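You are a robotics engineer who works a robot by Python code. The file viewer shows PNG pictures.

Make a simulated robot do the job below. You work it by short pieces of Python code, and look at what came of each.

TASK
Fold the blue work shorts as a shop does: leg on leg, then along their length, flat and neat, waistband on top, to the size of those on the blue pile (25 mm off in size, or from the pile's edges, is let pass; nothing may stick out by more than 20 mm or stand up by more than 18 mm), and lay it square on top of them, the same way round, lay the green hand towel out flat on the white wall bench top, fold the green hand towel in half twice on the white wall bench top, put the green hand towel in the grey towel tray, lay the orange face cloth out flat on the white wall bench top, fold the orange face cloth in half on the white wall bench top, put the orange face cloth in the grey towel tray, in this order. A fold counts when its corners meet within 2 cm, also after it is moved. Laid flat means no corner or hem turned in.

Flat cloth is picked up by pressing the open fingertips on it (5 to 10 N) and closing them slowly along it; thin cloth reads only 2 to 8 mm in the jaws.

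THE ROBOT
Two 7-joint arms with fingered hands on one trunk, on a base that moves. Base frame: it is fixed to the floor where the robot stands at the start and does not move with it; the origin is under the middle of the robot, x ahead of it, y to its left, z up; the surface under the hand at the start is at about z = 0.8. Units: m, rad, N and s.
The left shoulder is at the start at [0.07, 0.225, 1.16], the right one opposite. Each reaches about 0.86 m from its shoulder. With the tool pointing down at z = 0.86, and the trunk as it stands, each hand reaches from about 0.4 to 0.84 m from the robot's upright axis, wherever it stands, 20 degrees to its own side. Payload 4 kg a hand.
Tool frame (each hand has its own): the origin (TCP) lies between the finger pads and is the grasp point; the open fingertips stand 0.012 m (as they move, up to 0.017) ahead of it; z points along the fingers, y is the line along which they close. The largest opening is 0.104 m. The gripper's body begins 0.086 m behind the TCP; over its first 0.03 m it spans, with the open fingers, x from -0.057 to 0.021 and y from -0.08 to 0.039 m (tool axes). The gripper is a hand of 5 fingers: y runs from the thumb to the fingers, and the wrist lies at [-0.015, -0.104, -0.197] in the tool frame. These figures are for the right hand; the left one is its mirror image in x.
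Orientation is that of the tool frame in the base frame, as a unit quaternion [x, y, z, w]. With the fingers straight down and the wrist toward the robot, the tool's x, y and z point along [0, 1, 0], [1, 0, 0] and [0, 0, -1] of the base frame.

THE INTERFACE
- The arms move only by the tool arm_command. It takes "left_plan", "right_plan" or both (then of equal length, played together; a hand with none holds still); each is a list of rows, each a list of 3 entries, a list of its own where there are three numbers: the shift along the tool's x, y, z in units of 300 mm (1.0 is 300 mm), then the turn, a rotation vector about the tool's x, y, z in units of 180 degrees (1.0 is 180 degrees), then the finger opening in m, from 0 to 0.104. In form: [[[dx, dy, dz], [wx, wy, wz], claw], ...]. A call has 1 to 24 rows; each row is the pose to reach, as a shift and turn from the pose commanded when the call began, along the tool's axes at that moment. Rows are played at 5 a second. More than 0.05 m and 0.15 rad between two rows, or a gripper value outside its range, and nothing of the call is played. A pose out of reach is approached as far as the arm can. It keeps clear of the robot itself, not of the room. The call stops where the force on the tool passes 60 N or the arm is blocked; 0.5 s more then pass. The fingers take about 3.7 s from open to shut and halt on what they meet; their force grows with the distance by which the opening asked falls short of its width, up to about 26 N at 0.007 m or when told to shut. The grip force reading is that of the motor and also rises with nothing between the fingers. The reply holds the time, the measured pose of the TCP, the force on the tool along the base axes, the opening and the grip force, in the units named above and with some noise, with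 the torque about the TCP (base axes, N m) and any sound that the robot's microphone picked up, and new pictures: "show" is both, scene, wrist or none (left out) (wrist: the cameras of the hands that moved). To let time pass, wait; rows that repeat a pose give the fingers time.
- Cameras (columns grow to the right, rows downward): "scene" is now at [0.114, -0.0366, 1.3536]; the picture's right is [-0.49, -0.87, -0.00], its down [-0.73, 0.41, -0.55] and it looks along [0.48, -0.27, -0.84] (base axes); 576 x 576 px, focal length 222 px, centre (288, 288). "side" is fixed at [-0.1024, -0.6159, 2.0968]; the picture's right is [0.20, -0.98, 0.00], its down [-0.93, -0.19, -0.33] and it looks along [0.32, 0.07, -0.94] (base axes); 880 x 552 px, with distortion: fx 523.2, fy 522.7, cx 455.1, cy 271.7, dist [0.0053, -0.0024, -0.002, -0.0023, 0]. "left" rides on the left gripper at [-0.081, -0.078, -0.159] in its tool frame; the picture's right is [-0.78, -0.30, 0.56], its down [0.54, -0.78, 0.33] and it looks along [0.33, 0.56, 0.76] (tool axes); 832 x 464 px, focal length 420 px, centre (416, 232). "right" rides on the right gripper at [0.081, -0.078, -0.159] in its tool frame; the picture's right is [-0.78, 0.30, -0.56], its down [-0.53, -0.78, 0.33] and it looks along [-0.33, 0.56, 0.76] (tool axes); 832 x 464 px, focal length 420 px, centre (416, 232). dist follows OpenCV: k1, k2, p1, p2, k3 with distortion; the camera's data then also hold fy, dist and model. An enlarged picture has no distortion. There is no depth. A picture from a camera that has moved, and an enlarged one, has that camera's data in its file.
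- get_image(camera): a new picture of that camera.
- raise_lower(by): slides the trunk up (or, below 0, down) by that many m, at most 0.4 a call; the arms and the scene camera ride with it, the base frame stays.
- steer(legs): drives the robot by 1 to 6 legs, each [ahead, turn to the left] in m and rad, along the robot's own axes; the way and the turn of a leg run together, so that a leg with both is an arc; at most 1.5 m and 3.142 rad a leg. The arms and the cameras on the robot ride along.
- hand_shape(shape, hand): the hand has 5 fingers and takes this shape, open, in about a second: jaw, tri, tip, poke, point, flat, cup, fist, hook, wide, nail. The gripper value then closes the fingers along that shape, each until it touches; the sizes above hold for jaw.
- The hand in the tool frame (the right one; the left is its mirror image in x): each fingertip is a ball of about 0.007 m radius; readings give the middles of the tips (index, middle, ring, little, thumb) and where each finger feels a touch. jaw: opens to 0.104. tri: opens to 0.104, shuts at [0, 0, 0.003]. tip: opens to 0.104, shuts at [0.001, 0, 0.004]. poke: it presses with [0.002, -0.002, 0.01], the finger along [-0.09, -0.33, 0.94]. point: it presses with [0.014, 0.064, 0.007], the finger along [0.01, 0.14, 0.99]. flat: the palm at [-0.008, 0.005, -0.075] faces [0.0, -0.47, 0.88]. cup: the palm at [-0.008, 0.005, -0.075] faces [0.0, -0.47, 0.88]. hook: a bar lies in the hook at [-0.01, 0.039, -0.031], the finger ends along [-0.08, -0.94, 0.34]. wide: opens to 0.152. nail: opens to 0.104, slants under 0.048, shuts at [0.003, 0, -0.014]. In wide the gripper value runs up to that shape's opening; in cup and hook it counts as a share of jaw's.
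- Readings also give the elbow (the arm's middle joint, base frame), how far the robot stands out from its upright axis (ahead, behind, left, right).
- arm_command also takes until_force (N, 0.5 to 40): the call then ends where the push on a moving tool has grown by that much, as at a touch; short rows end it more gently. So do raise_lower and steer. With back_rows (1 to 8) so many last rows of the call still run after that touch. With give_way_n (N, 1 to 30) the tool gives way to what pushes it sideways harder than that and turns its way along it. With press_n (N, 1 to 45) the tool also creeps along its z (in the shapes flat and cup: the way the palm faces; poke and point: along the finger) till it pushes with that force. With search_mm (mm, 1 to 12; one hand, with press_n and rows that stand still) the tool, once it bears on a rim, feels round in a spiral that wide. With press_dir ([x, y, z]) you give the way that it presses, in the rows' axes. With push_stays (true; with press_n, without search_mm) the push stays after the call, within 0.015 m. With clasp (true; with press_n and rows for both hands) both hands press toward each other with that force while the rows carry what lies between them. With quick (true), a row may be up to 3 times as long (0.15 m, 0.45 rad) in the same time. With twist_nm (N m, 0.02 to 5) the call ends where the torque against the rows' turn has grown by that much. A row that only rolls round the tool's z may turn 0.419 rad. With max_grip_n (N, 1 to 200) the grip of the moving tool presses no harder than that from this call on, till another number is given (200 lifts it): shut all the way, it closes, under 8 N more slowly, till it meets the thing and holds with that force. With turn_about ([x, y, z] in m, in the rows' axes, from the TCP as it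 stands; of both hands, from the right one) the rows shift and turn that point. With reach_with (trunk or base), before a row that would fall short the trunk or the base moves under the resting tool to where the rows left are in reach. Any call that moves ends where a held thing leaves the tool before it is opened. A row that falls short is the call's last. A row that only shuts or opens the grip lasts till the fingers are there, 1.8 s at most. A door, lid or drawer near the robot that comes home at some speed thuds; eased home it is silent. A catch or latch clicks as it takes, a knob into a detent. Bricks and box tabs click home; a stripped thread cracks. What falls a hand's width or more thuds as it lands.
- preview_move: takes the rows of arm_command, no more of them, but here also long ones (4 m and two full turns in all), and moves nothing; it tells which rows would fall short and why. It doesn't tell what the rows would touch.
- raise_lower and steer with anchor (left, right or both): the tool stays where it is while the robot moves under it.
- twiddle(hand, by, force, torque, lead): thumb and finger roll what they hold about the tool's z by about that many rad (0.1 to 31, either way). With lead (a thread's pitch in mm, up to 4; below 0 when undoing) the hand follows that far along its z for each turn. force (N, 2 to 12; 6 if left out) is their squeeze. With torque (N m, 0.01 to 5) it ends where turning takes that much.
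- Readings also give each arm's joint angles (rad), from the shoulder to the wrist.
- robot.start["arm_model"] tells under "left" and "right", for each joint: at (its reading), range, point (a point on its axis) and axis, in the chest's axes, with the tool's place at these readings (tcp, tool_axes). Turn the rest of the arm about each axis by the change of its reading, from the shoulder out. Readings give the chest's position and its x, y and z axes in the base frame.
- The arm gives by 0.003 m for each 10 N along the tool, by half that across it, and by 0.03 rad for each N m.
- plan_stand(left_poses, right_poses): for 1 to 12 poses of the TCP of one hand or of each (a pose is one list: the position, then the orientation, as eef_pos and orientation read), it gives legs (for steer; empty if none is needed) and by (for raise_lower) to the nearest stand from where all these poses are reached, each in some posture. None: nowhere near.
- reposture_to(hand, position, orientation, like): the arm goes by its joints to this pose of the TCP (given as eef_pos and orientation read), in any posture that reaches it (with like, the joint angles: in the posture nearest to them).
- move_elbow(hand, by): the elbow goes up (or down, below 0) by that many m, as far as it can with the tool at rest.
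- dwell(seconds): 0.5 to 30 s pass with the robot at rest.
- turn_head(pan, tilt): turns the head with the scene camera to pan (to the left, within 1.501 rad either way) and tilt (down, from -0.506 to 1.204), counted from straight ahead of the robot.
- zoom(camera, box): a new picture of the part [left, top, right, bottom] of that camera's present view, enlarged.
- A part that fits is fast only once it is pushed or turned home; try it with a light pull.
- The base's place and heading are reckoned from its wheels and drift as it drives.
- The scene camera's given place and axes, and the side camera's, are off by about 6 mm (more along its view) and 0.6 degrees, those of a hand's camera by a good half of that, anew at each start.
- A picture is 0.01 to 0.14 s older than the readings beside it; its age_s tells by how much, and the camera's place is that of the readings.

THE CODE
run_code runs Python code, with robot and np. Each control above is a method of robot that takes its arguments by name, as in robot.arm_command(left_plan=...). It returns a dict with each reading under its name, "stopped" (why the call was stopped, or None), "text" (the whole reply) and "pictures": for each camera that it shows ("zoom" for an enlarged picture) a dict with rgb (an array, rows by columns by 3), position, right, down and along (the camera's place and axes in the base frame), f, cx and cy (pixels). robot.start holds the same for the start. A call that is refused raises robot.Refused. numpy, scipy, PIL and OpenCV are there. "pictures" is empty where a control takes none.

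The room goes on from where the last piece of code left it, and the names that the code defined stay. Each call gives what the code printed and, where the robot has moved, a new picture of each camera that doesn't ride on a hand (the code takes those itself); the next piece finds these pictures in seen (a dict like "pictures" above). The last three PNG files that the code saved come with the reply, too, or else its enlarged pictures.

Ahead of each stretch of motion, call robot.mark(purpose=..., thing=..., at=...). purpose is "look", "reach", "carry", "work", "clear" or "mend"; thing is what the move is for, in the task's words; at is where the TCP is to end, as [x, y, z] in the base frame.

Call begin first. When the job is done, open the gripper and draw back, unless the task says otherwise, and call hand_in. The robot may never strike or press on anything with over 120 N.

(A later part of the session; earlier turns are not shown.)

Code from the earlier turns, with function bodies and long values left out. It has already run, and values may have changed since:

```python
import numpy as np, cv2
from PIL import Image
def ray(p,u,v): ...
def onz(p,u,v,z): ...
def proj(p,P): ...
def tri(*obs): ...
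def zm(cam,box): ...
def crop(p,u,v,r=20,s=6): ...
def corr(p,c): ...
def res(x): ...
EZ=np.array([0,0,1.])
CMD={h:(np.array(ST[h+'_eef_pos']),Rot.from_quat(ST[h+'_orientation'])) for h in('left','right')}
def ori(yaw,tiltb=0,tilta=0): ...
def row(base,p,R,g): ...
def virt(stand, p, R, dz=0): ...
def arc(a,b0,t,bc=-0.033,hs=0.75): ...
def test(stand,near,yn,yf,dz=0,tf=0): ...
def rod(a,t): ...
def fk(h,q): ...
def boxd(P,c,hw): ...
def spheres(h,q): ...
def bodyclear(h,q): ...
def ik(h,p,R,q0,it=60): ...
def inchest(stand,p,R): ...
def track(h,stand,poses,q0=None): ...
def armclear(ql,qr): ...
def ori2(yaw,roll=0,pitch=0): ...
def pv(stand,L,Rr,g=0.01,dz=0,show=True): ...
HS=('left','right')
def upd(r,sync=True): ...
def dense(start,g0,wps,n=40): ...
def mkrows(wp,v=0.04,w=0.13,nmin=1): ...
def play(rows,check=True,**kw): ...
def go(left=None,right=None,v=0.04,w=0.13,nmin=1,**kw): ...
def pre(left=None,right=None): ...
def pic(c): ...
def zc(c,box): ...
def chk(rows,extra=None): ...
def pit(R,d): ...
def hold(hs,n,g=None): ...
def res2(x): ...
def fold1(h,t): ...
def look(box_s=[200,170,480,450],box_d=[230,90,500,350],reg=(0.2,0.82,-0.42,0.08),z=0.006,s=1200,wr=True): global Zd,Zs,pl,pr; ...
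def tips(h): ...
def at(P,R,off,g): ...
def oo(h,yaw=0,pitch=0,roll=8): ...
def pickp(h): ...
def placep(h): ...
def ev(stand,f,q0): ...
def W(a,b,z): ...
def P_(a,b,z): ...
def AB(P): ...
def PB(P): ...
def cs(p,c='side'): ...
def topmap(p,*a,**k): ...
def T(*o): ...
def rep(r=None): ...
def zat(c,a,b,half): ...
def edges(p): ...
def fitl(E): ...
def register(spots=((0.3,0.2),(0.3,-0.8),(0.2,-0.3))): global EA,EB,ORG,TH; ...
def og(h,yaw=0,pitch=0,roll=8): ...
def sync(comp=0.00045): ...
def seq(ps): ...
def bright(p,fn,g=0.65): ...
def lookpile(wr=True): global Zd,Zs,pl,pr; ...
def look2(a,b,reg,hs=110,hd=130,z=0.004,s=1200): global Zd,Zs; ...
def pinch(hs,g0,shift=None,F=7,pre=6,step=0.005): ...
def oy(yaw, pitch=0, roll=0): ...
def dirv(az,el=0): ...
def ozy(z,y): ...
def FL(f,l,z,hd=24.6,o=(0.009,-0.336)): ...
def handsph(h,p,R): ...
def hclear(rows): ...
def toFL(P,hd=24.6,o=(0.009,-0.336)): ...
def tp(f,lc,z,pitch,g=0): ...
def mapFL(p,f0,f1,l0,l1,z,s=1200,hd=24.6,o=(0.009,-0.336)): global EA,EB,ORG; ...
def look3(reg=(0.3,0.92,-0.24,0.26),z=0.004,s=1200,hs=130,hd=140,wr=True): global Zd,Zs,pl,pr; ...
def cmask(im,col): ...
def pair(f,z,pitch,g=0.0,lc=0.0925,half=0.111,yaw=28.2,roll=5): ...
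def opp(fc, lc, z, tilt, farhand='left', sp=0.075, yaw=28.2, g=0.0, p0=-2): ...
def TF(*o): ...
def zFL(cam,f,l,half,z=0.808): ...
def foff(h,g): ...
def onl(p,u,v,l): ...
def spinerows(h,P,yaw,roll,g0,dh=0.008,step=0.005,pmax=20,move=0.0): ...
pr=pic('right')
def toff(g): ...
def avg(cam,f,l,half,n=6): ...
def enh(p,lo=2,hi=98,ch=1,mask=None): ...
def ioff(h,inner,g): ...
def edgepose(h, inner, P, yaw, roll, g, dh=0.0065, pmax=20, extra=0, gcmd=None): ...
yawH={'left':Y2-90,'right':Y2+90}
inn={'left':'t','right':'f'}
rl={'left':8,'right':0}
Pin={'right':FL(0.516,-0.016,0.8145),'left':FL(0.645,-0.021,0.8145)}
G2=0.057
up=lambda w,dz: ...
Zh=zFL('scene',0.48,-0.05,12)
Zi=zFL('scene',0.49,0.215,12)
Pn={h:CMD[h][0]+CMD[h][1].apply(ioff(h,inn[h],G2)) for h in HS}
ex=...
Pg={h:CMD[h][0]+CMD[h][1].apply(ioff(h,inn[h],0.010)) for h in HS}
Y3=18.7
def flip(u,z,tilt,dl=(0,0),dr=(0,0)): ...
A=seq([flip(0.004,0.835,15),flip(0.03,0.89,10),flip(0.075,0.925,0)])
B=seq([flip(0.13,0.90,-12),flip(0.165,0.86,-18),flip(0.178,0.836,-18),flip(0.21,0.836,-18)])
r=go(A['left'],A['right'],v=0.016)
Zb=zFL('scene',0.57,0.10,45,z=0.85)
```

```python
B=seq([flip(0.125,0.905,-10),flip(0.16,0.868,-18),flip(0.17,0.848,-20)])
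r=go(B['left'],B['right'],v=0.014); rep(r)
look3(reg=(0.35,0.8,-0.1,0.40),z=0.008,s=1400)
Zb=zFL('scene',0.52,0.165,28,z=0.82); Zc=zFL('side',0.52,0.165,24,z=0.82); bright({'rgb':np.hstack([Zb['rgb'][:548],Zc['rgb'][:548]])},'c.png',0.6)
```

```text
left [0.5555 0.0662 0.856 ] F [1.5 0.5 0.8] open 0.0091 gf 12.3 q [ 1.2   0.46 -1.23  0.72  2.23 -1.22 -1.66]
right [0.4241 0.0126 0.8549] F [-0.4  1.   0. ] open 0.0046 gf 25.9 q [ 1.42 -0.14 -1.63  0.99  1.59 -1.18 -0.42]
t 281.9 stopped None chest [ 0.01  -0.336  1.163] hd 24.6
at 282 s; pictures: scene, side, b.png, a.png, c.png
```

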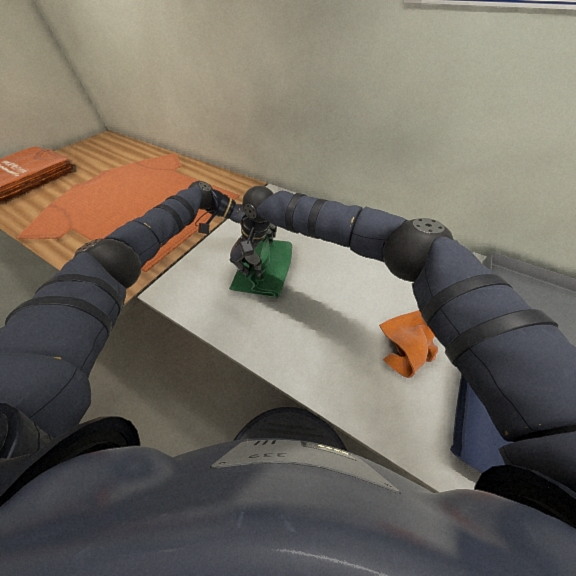

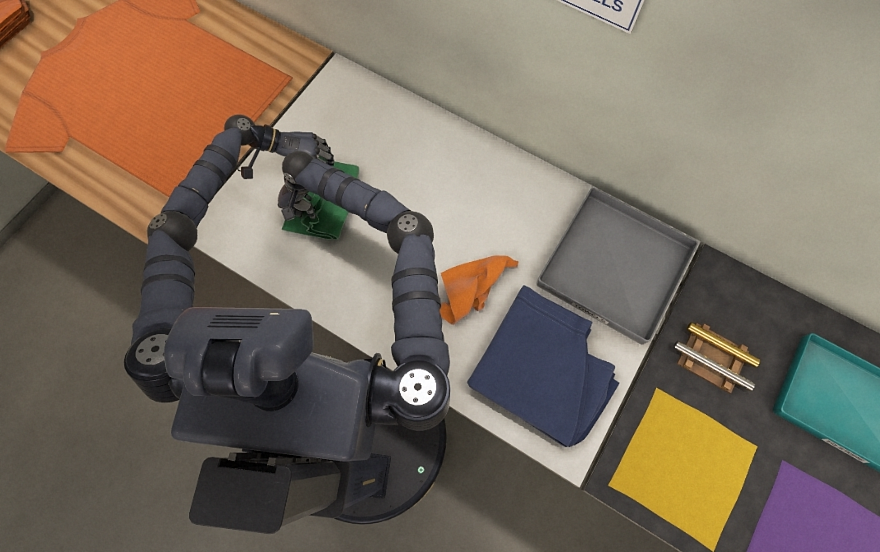

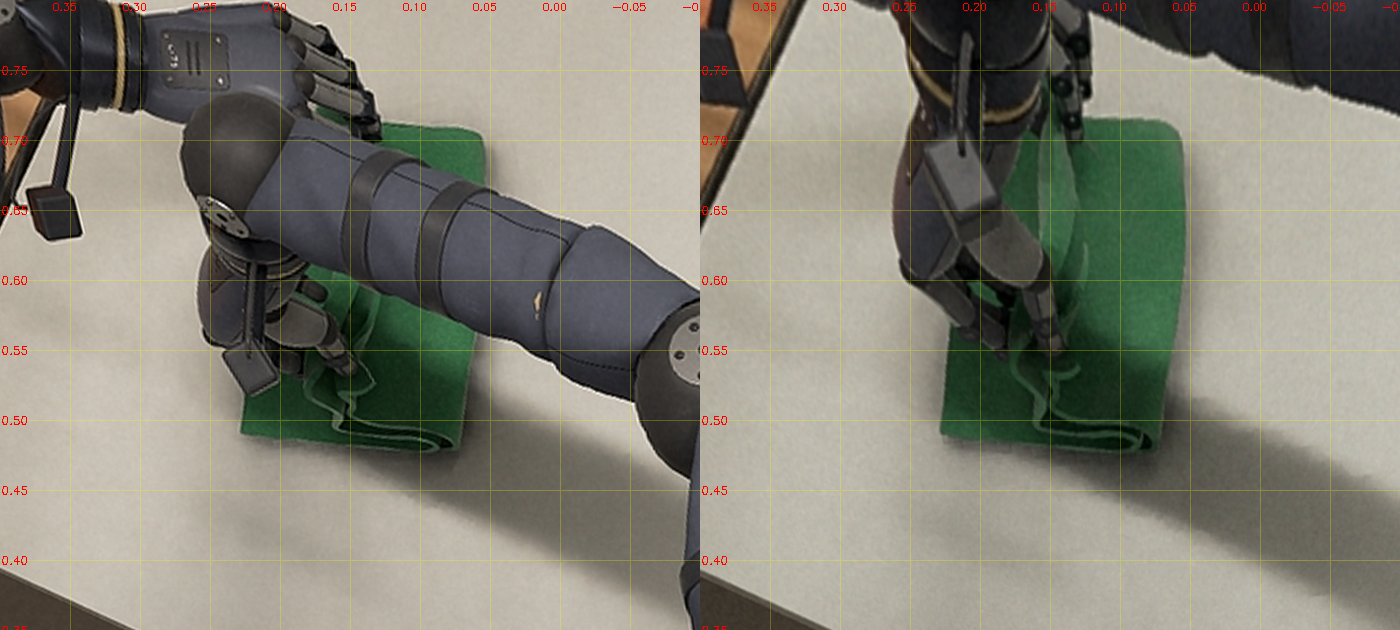

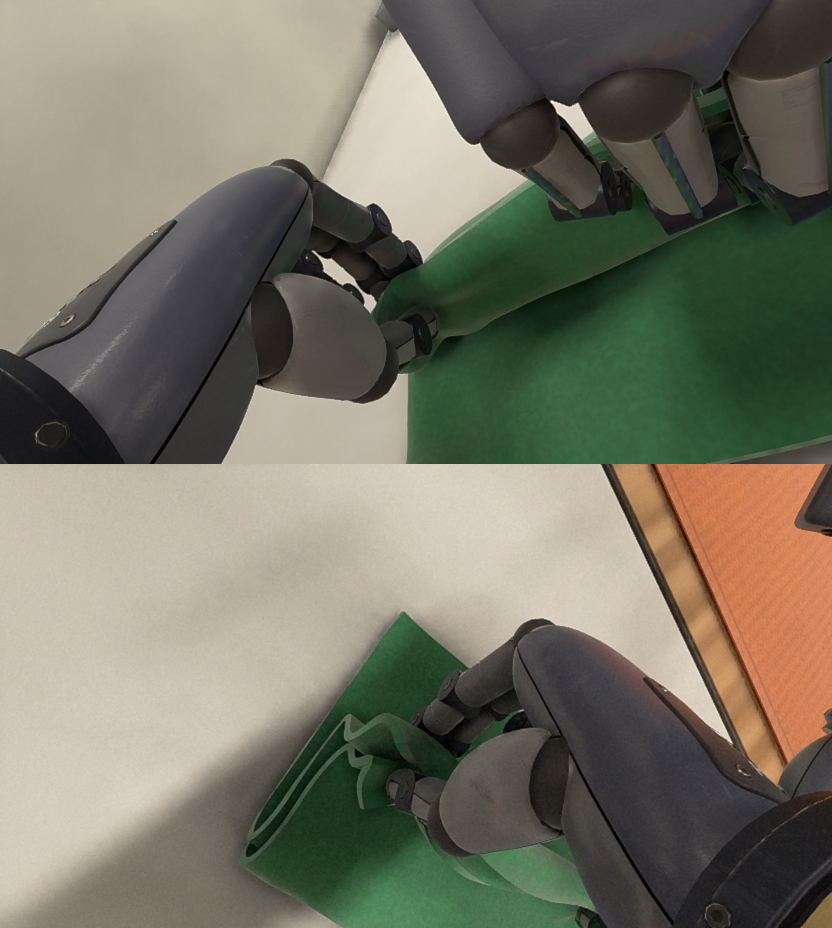

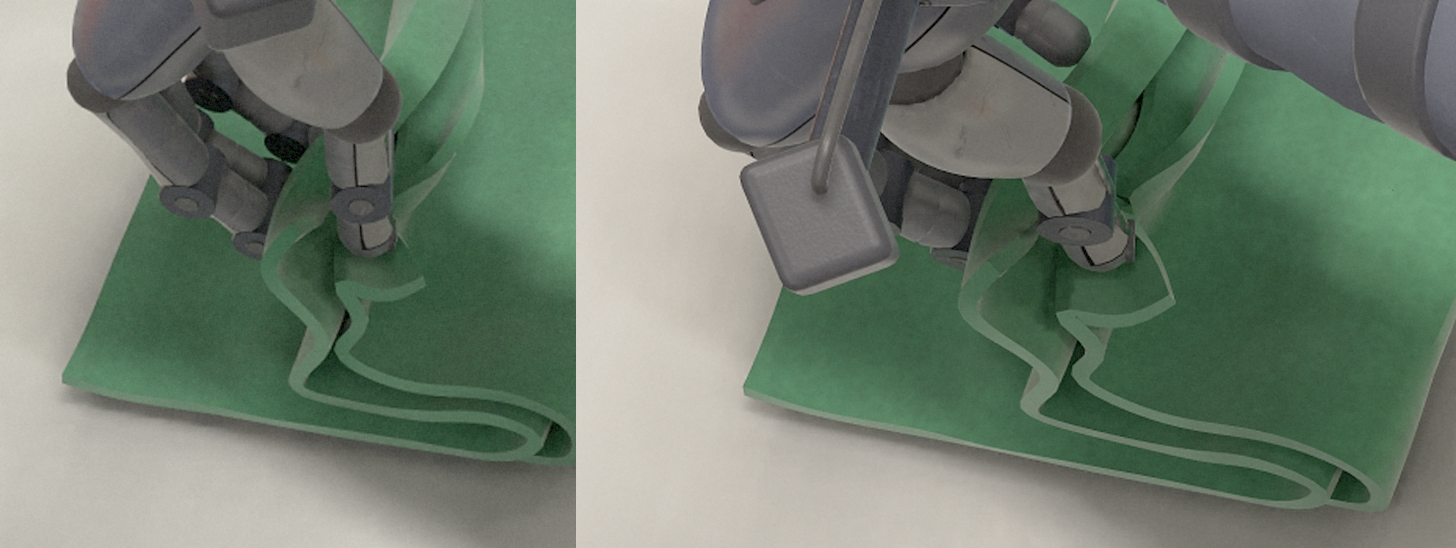

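```python
pts={'Acorner':((63,378),(744,390),(403,612)),'in_tip':((540,440),(1322,490),(250,838)),'out_tip':((574,442),(1380,495),(244,861)),
'in_k3':((295,382),(1028,405),(347,718)),'in_k2':((325,335),(1050,375),(354,738)),'in_k1':((268,262),(965,300),(381,716)),
'out_k3':((341,350),(1080,370),(350,748)),'out_k2':((360,325),(1098,348),(360,768)),'out_k1':((342,288),(1063,318),(369,757)),'out_c':((423,284),(1172,300),(363,808))}
Q={}
for k,(a,b,c) in pts.items():
    print(k,end=' '); Q[k]=TF((Zb,*a),(Zc,b[0]-576,b[1]),(pr,c[0],c[1]-464))
Z1=zc('right',[225,130,475,420]); Z2=zc('left',[620,340,832,464])
bright(Z1,'a.png',0.55); bright(Z2,'b.png',0.55)
```

```text
Acorner [0.4944 0.2299 0.8021] [0.0008 0.0012 0.001 ]
in_tip [0.4794 0.0849 0.8154] [0.0003 0.0007 0.0009]
out_tip [0.4828 0.0741 0.8099] [0.0016 0.0016 0.0017]
in_k3 [0.4923 0.1573 0.8153] [0.0009 0.0007 0.0016]
in_k2 [0.4937 0.1469 0.8366] [0.0005 0.0021 0.0017]
in_k1 [0.4908 0.1563 0.874 ] [0.001  0.0012 0.0011]
out_k3 [0.4985 0.1438 0.825 ] [0.0011 0.0006 0.0016]
out_k2 [0.5034 0.138  0.8321] [0.0016 0.0022 0.0038]
out_k1 [0.5005 0.1414 0.8514] [0.0002 0.0008 0.001 ]
out_c [0.5122 0.121  0.8415] [0.0009 0.0008 0.0017]
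at 282 s; pictures: a.png, b.png
```

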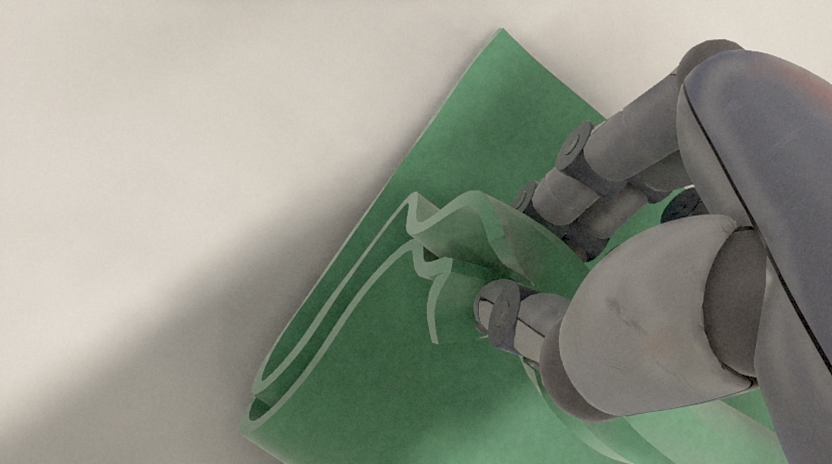

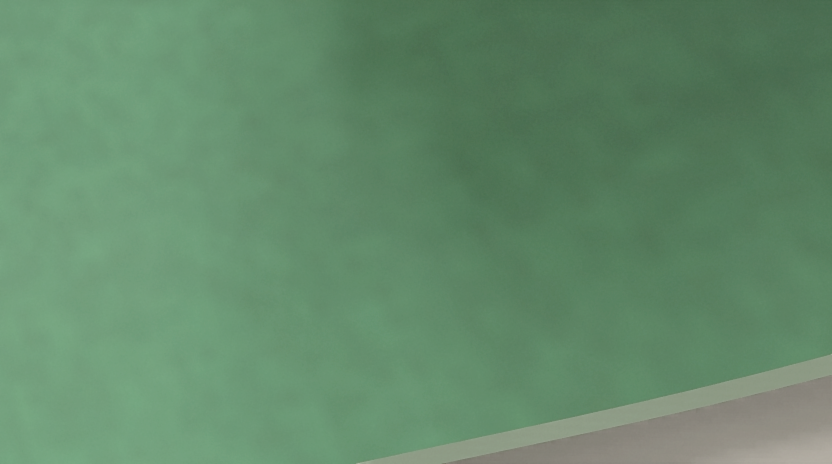

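```python
A=seq([flip(0.155,0.90,-26),flip(0.135,0.96,-32),flip(0.115,1.016,-36)])
B=seq([flip(0.07,0.965,-36),flip(0.045,0.92,-36),flip(0.085,0.885,-33),flip(0.125,0.85,-30),flip(0.145,0.84,-30)])
print(chk(A,B),hclear(A),hclear(B))
```

```text
every row is in reach [0.042 0.042 0.042] [0.042 0.042 0.042 0.042 0.042]
at 282 s; pictures: scene, side
```

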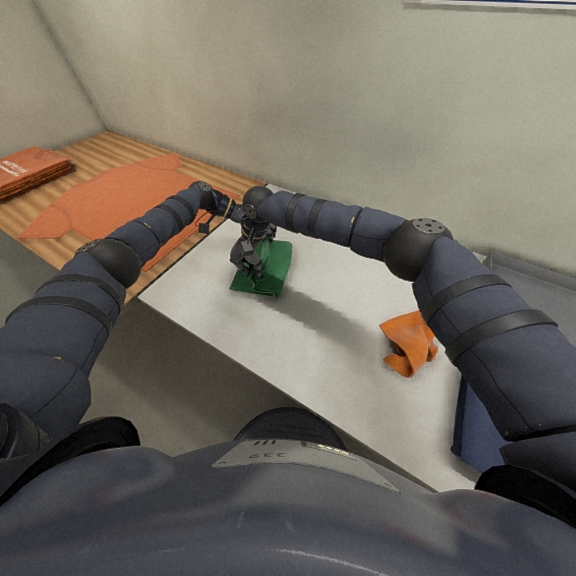

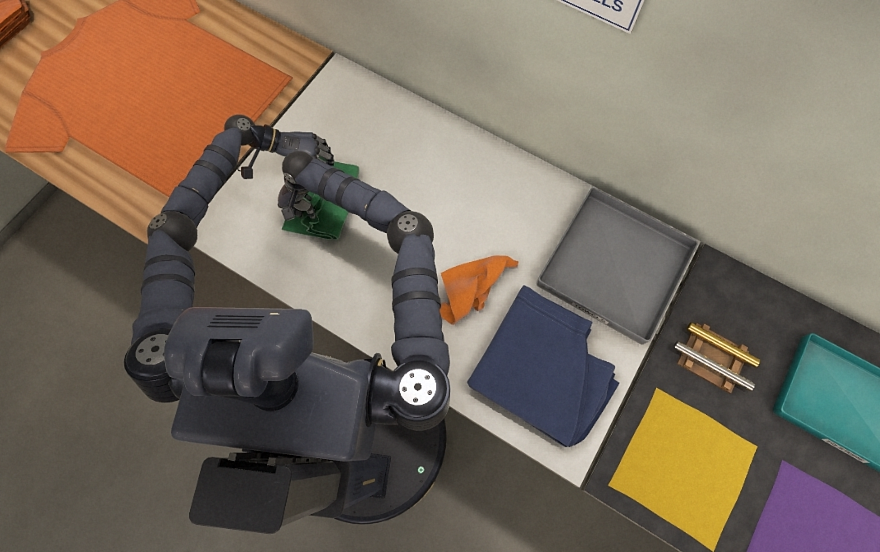

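```python
robot.mark(purpose='mend',thing='green hand towel',at=[float(x) for x in A['right'][-1][0]])
r=go(A['left'],A['right'],v=0.018); rep(r)
Zb=zFL('scene',0.52,0.12,45,z=0.90); Zc=zFL('side',0.52,0.12,40,z=0.90); bright({'rgb':np.hstack([Zb['rgb'][:548],Zc['rgb'][:548]])},'c.png',0.6)
pl=pic('left'); pr=pic('right')
bright({'rgb':np.vstack([pl['rgb'],pr['rgb']])},'a.png',0.6)
```

```text
left [0.5727 0.0147 1.0247] F [ 1.4  2.8 -0.2] open 0.0091 gf 12.0 q [ 1.29  0.52 -1.07  0.96  2.35 -1.21 -1.41]
right [ 0.4412 -0.0364  1.0256] F [-1.7  0.4 -2.3] open 0.0046 gf 26.5 q [ 1.74 -0.17 -1.55  0.96  1.72 -1.65 -0.4 ]
t 285.0 stopped None chest [ 0.01  -0.335  1.163] hd 24.6
at 285 s; pictures: scene, side, c.png, a.png
```

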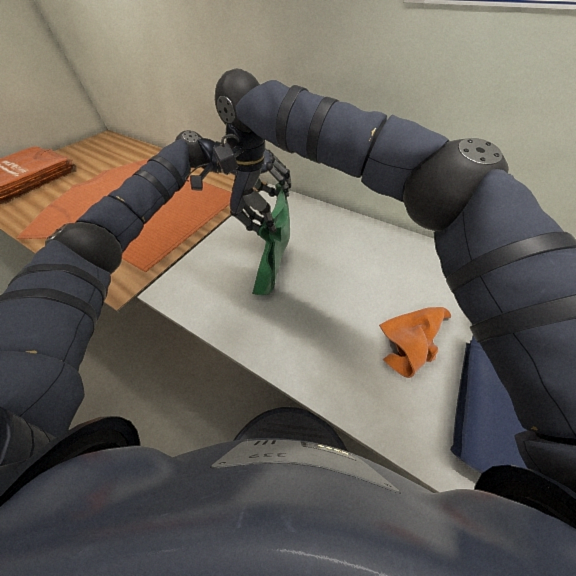

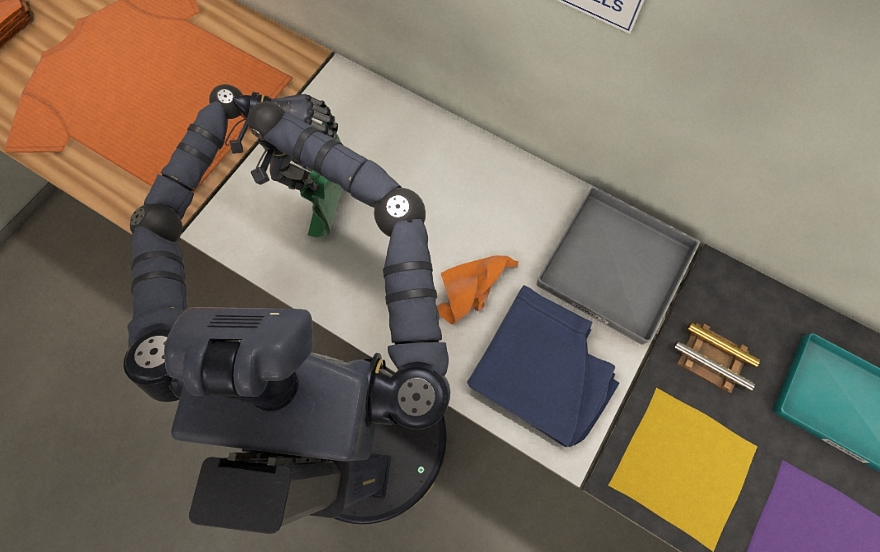

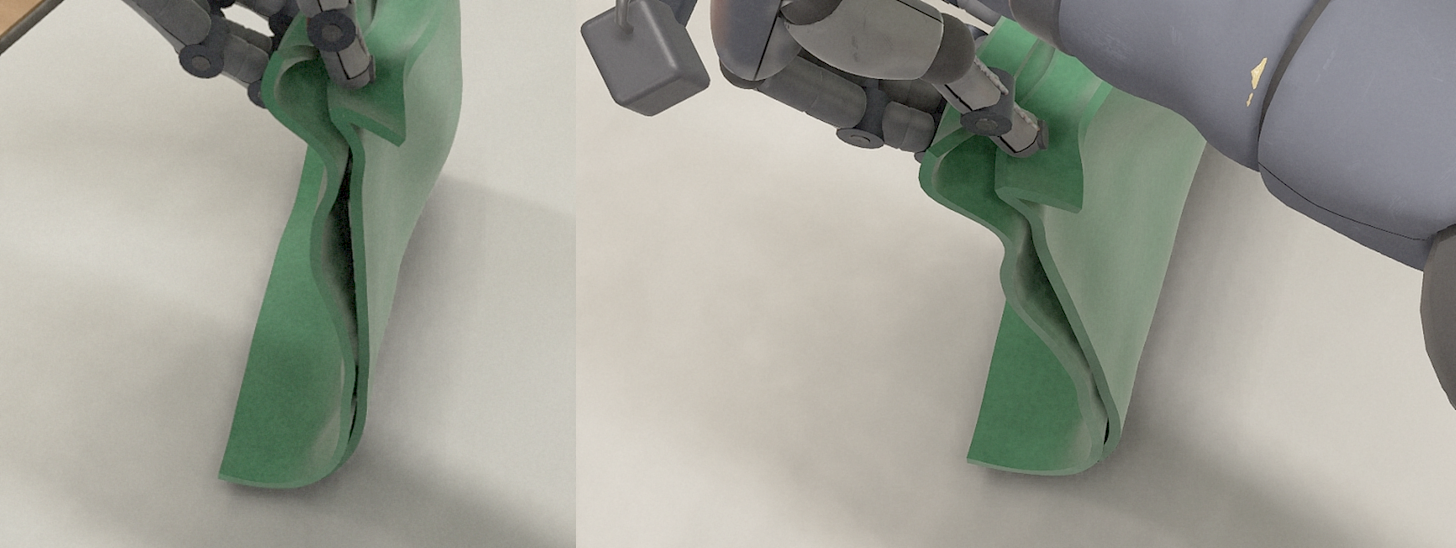

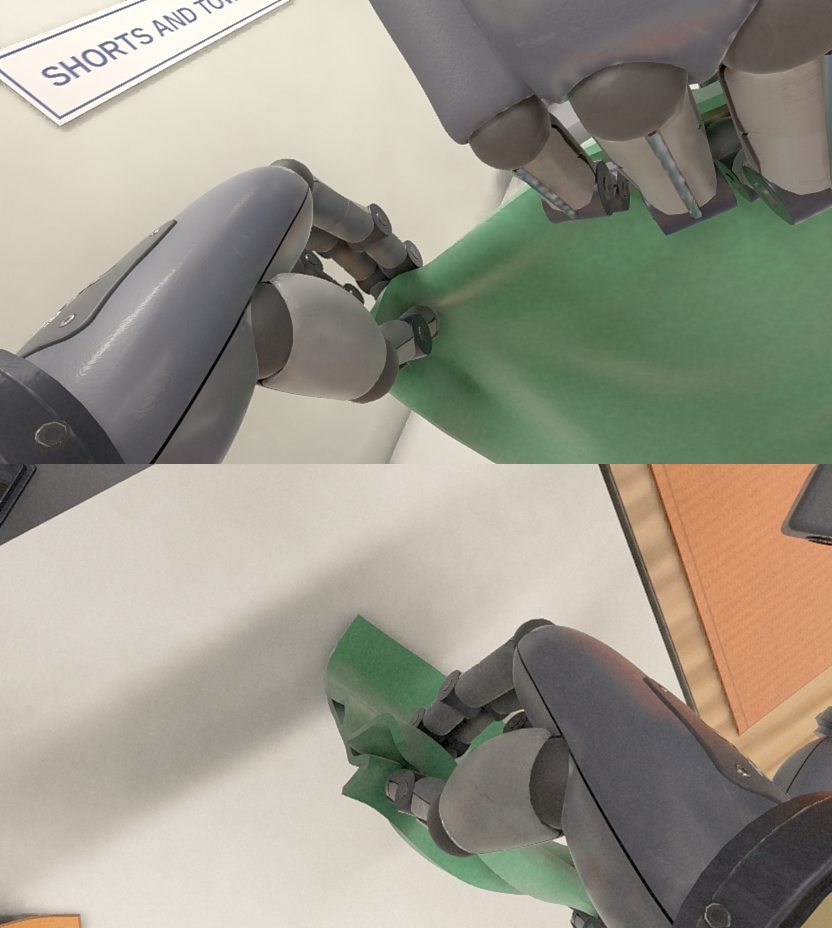

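```python
TF((Zb,220,478),(Zc,968-576,458),(pr,359,151))
A=seq([flip(0.108,1.046,-38)])
r=go(A['left'],A['right'],v=0.012); rep(r)
Zb=zFL('scene',0.52,0.11,45,z=0.91); Zc=zFL('side',0.52,0.11,40,z=0.91); bright({'rgb':np.hstack([Zb['rgb'][:548],Zc['rgb'][:548]])},'c.png',0.6)
pl=pic('left'); pr=pic('right')
bright({'rgb':np.vstack([pl['rgb'],pr['rgb']])},'a.png',0.6)
```

```text
[0.4855 0.1561 0.8016] [0.0008 0.0015 0.0022]
left [0.5752 0.0083 1.0554] F [ 0.8  2.4 -0.3] open 0.0091 gf 11.4 q [ 1.34  0.52 -1.09  0.97  2.4  -1.2  -1.38]
right [ 0.4427 -0.0426  1.0557] F [-0.7 -0.7 -2.6] open 0.0046 gf 25.7 q [ 1.78 -0.18 -1.52  0.93  1.73 -1.72 -0.41]
t 286.3 stopped None chest [ 0.009 -0.336  1.162] hd 24.6
at 287 s; pictures: scene, side, c.png, a.png
```

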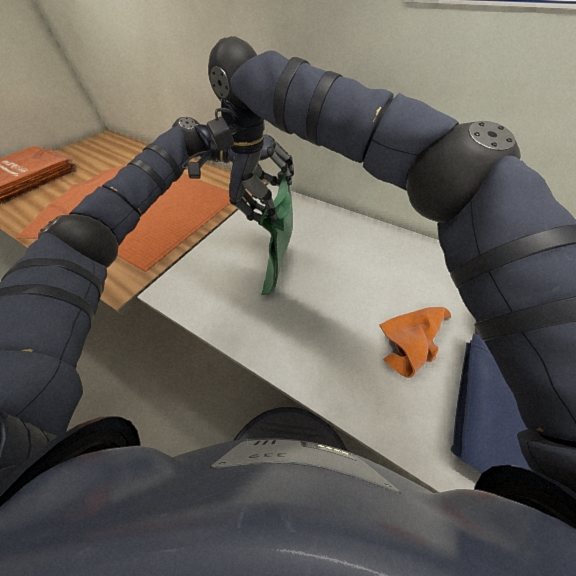

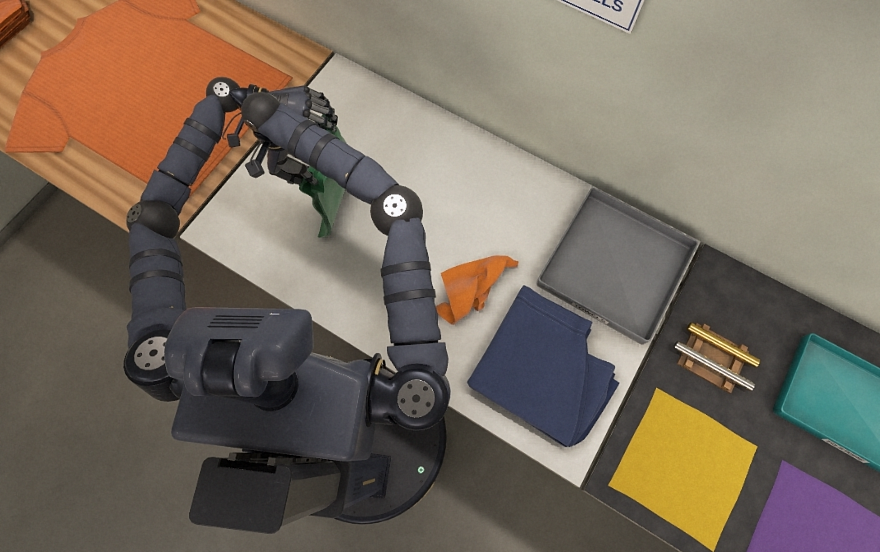

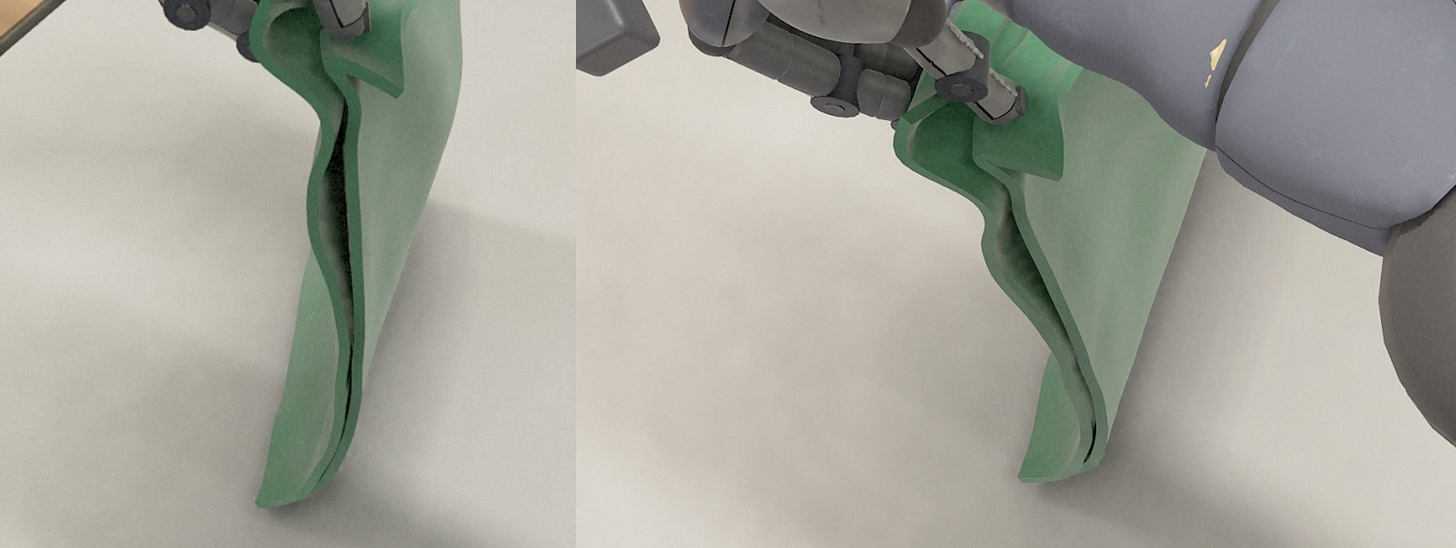

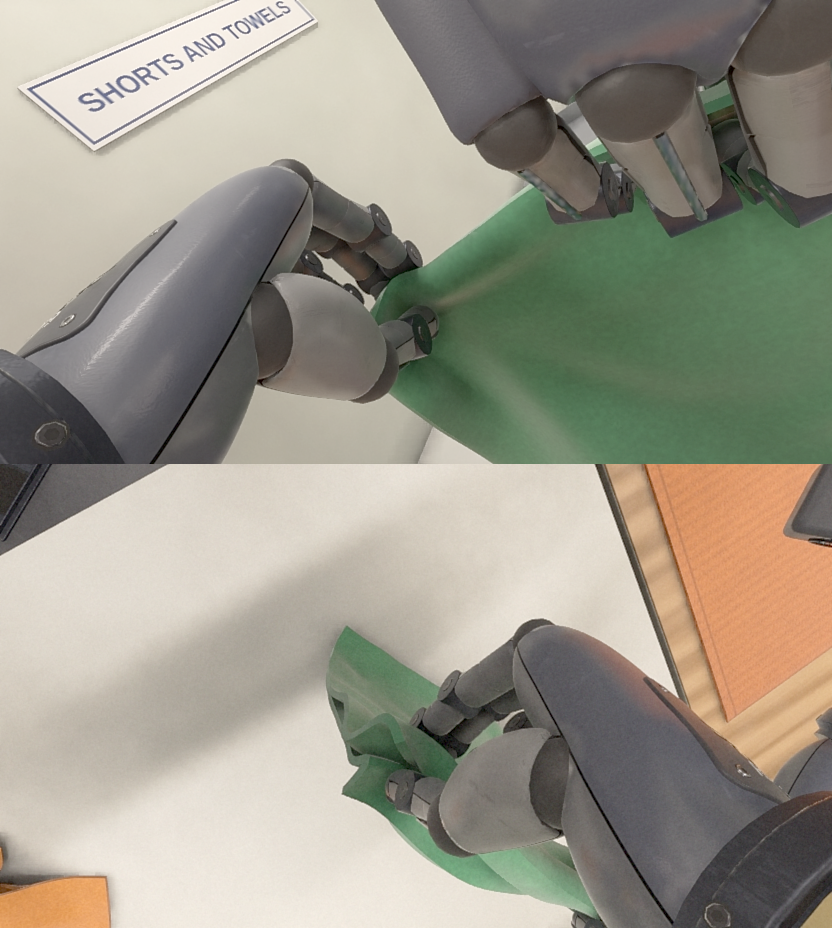

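```python
B=seq([flip(0.07,1.012,-38),flip(0.02,0.962,-38),flip(-0.008,0.92,-37),flip(0.025,0.885,-36),flip(0.07,0.852,-35)])
print(chk(B))
robot.mark(purpose='work',thing='green hand towel',at=[float(x) for x in B['right'][-1][0]])
r=go(B['left'],B['right'],v=0.016); rep(r)
look3(reg=(0.35,0.8,-0.2,0.30),z=0.008,s=1400)
Zb=zFL('scene',0.52,0.06,28,z=0.82); Zc=zFL('side',0.52,0.06,24,z=0.82); bright({'rgb':np.hstack([Zb['rgb'][:548],Zc['rgb'][:548]])},'c.png',0.6)
```

```text
every row is in reach
left [ 0.586  -0.0268  0.8606] F [1.3 1.9 1.4] open 0.0091 gf 12.0 q [ 1.08  0.35 -1.1   0.76  2.34 -1.13 -1.7 ]
right [ 0.4549 -0.0801  0.8612] F [-0.5 -0.6 -1.5] open 0.0046 gf 26.2 q [ 1.49 -0.01 -1.7   1.18  1.56 -1.39 -0.34]
t 291.4 stopped None chest [ 0.01  -0.336  1.16 ] hd 24.6
at 291 s; pictures: scene, side, b.png, a.png, c.png
```

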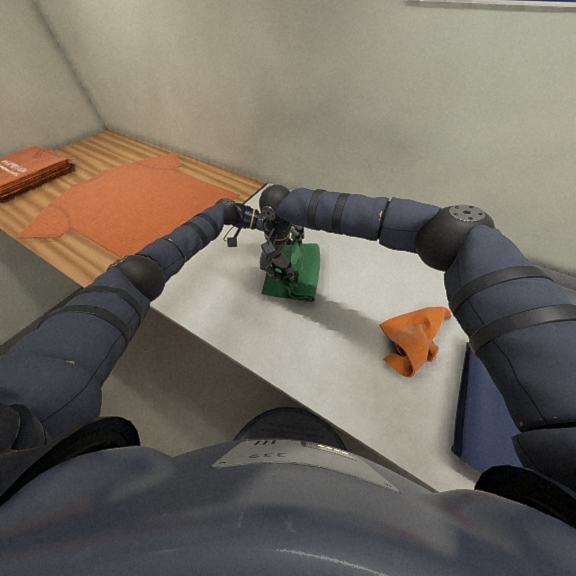

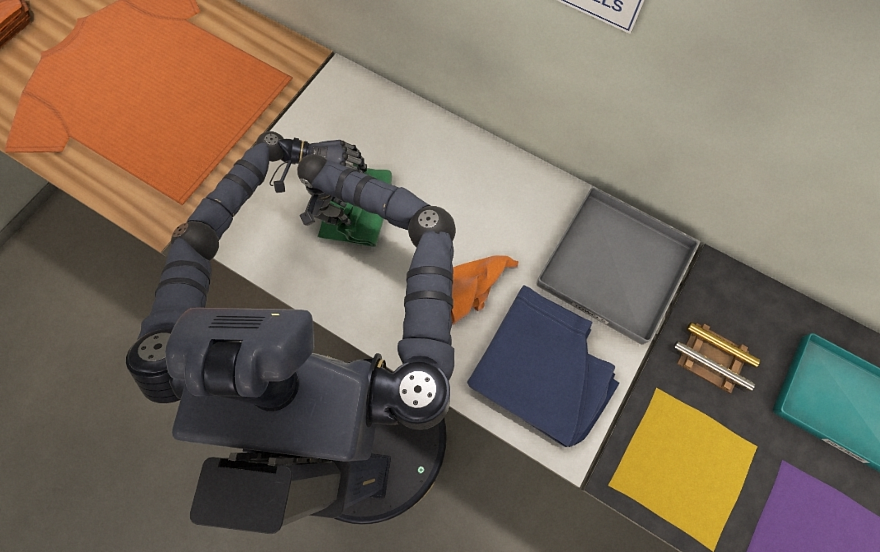

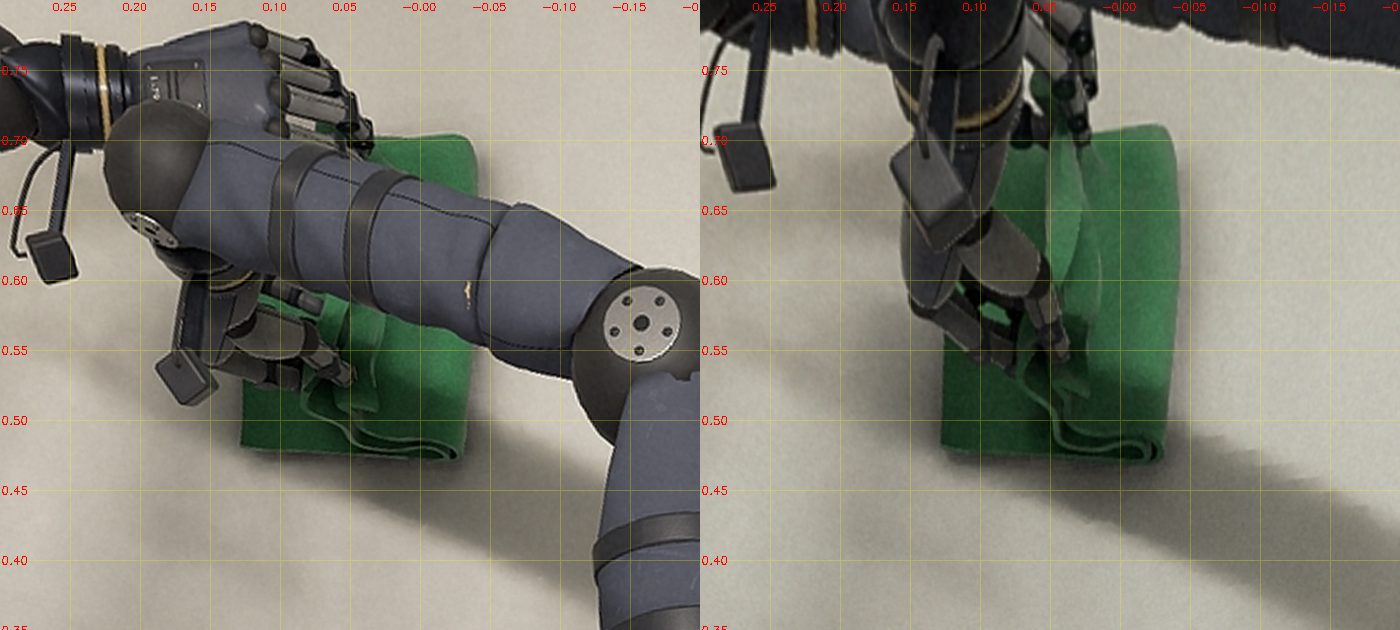

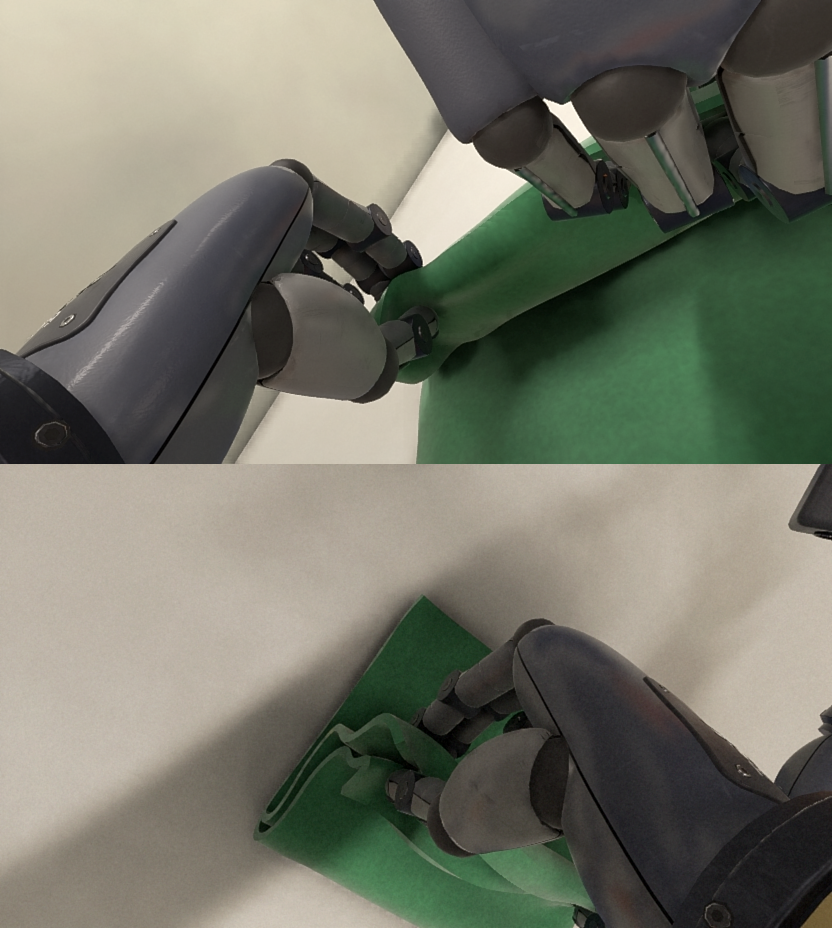

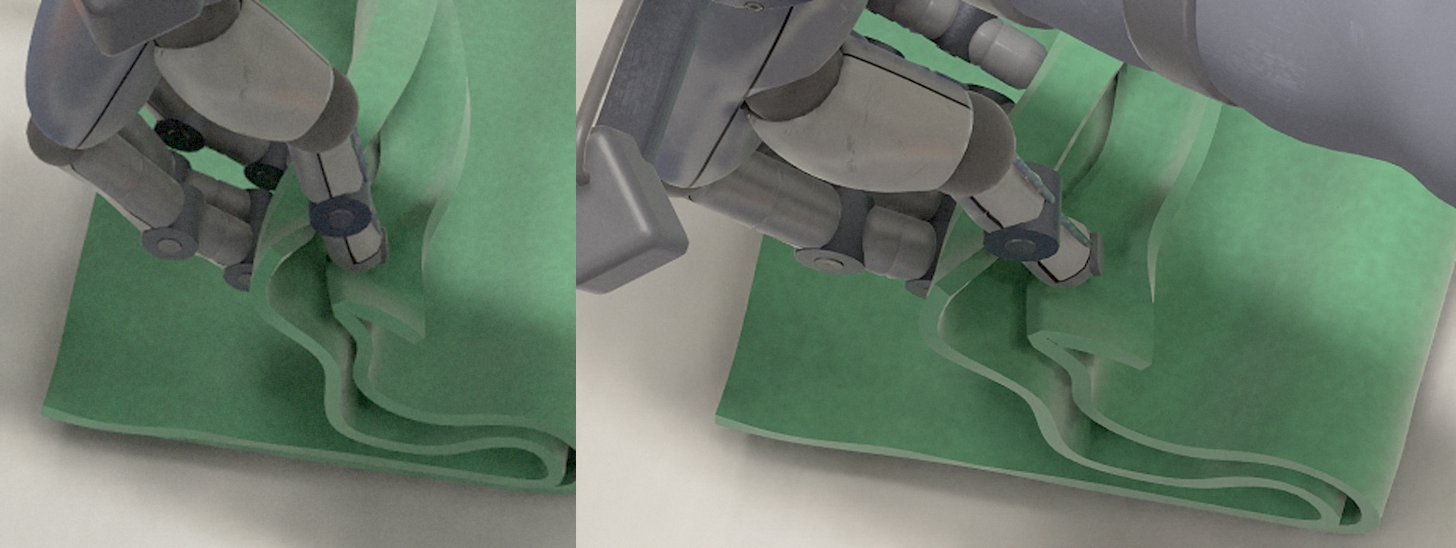

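```python
Zw=zc('right',[215,115,465,385]); Zs2=zFL('scene',0.50,0.045,27,z=0.825); Zd2=zFL('side',0.50,0.045,21,z=0.825)
def grid(p,fn,g=0.55,k=2,step=50):
    from PIL import ImageDraw
    im=Image.fromarray(np.clip((p['rgb']/255.)**g*255,0,255).astype(np.uint8)); W_,H_=im.size; im=im.resize((W_*k,H_*k),Image.BICUBIC); d=ImageDraw.Draw(im)
    for x in range(0,W_,step): d.line([(x*k,0),(x*k,8)],fill='red'); d.text((x*k+2,8),str(x),fill='red')
    for y in range(0,H_,step): d.line([(0,y*k),(8,y*k)],fill='red'); d.text((10,y*k),str(y),fill='red')
    im.save(fn)
grid(Zw,'a.png'); grid(Zs2,'b.png'); grid(Zd2,'c.png')
```

```text
at 291 s; pictures: a.png, b.png, c.png
```

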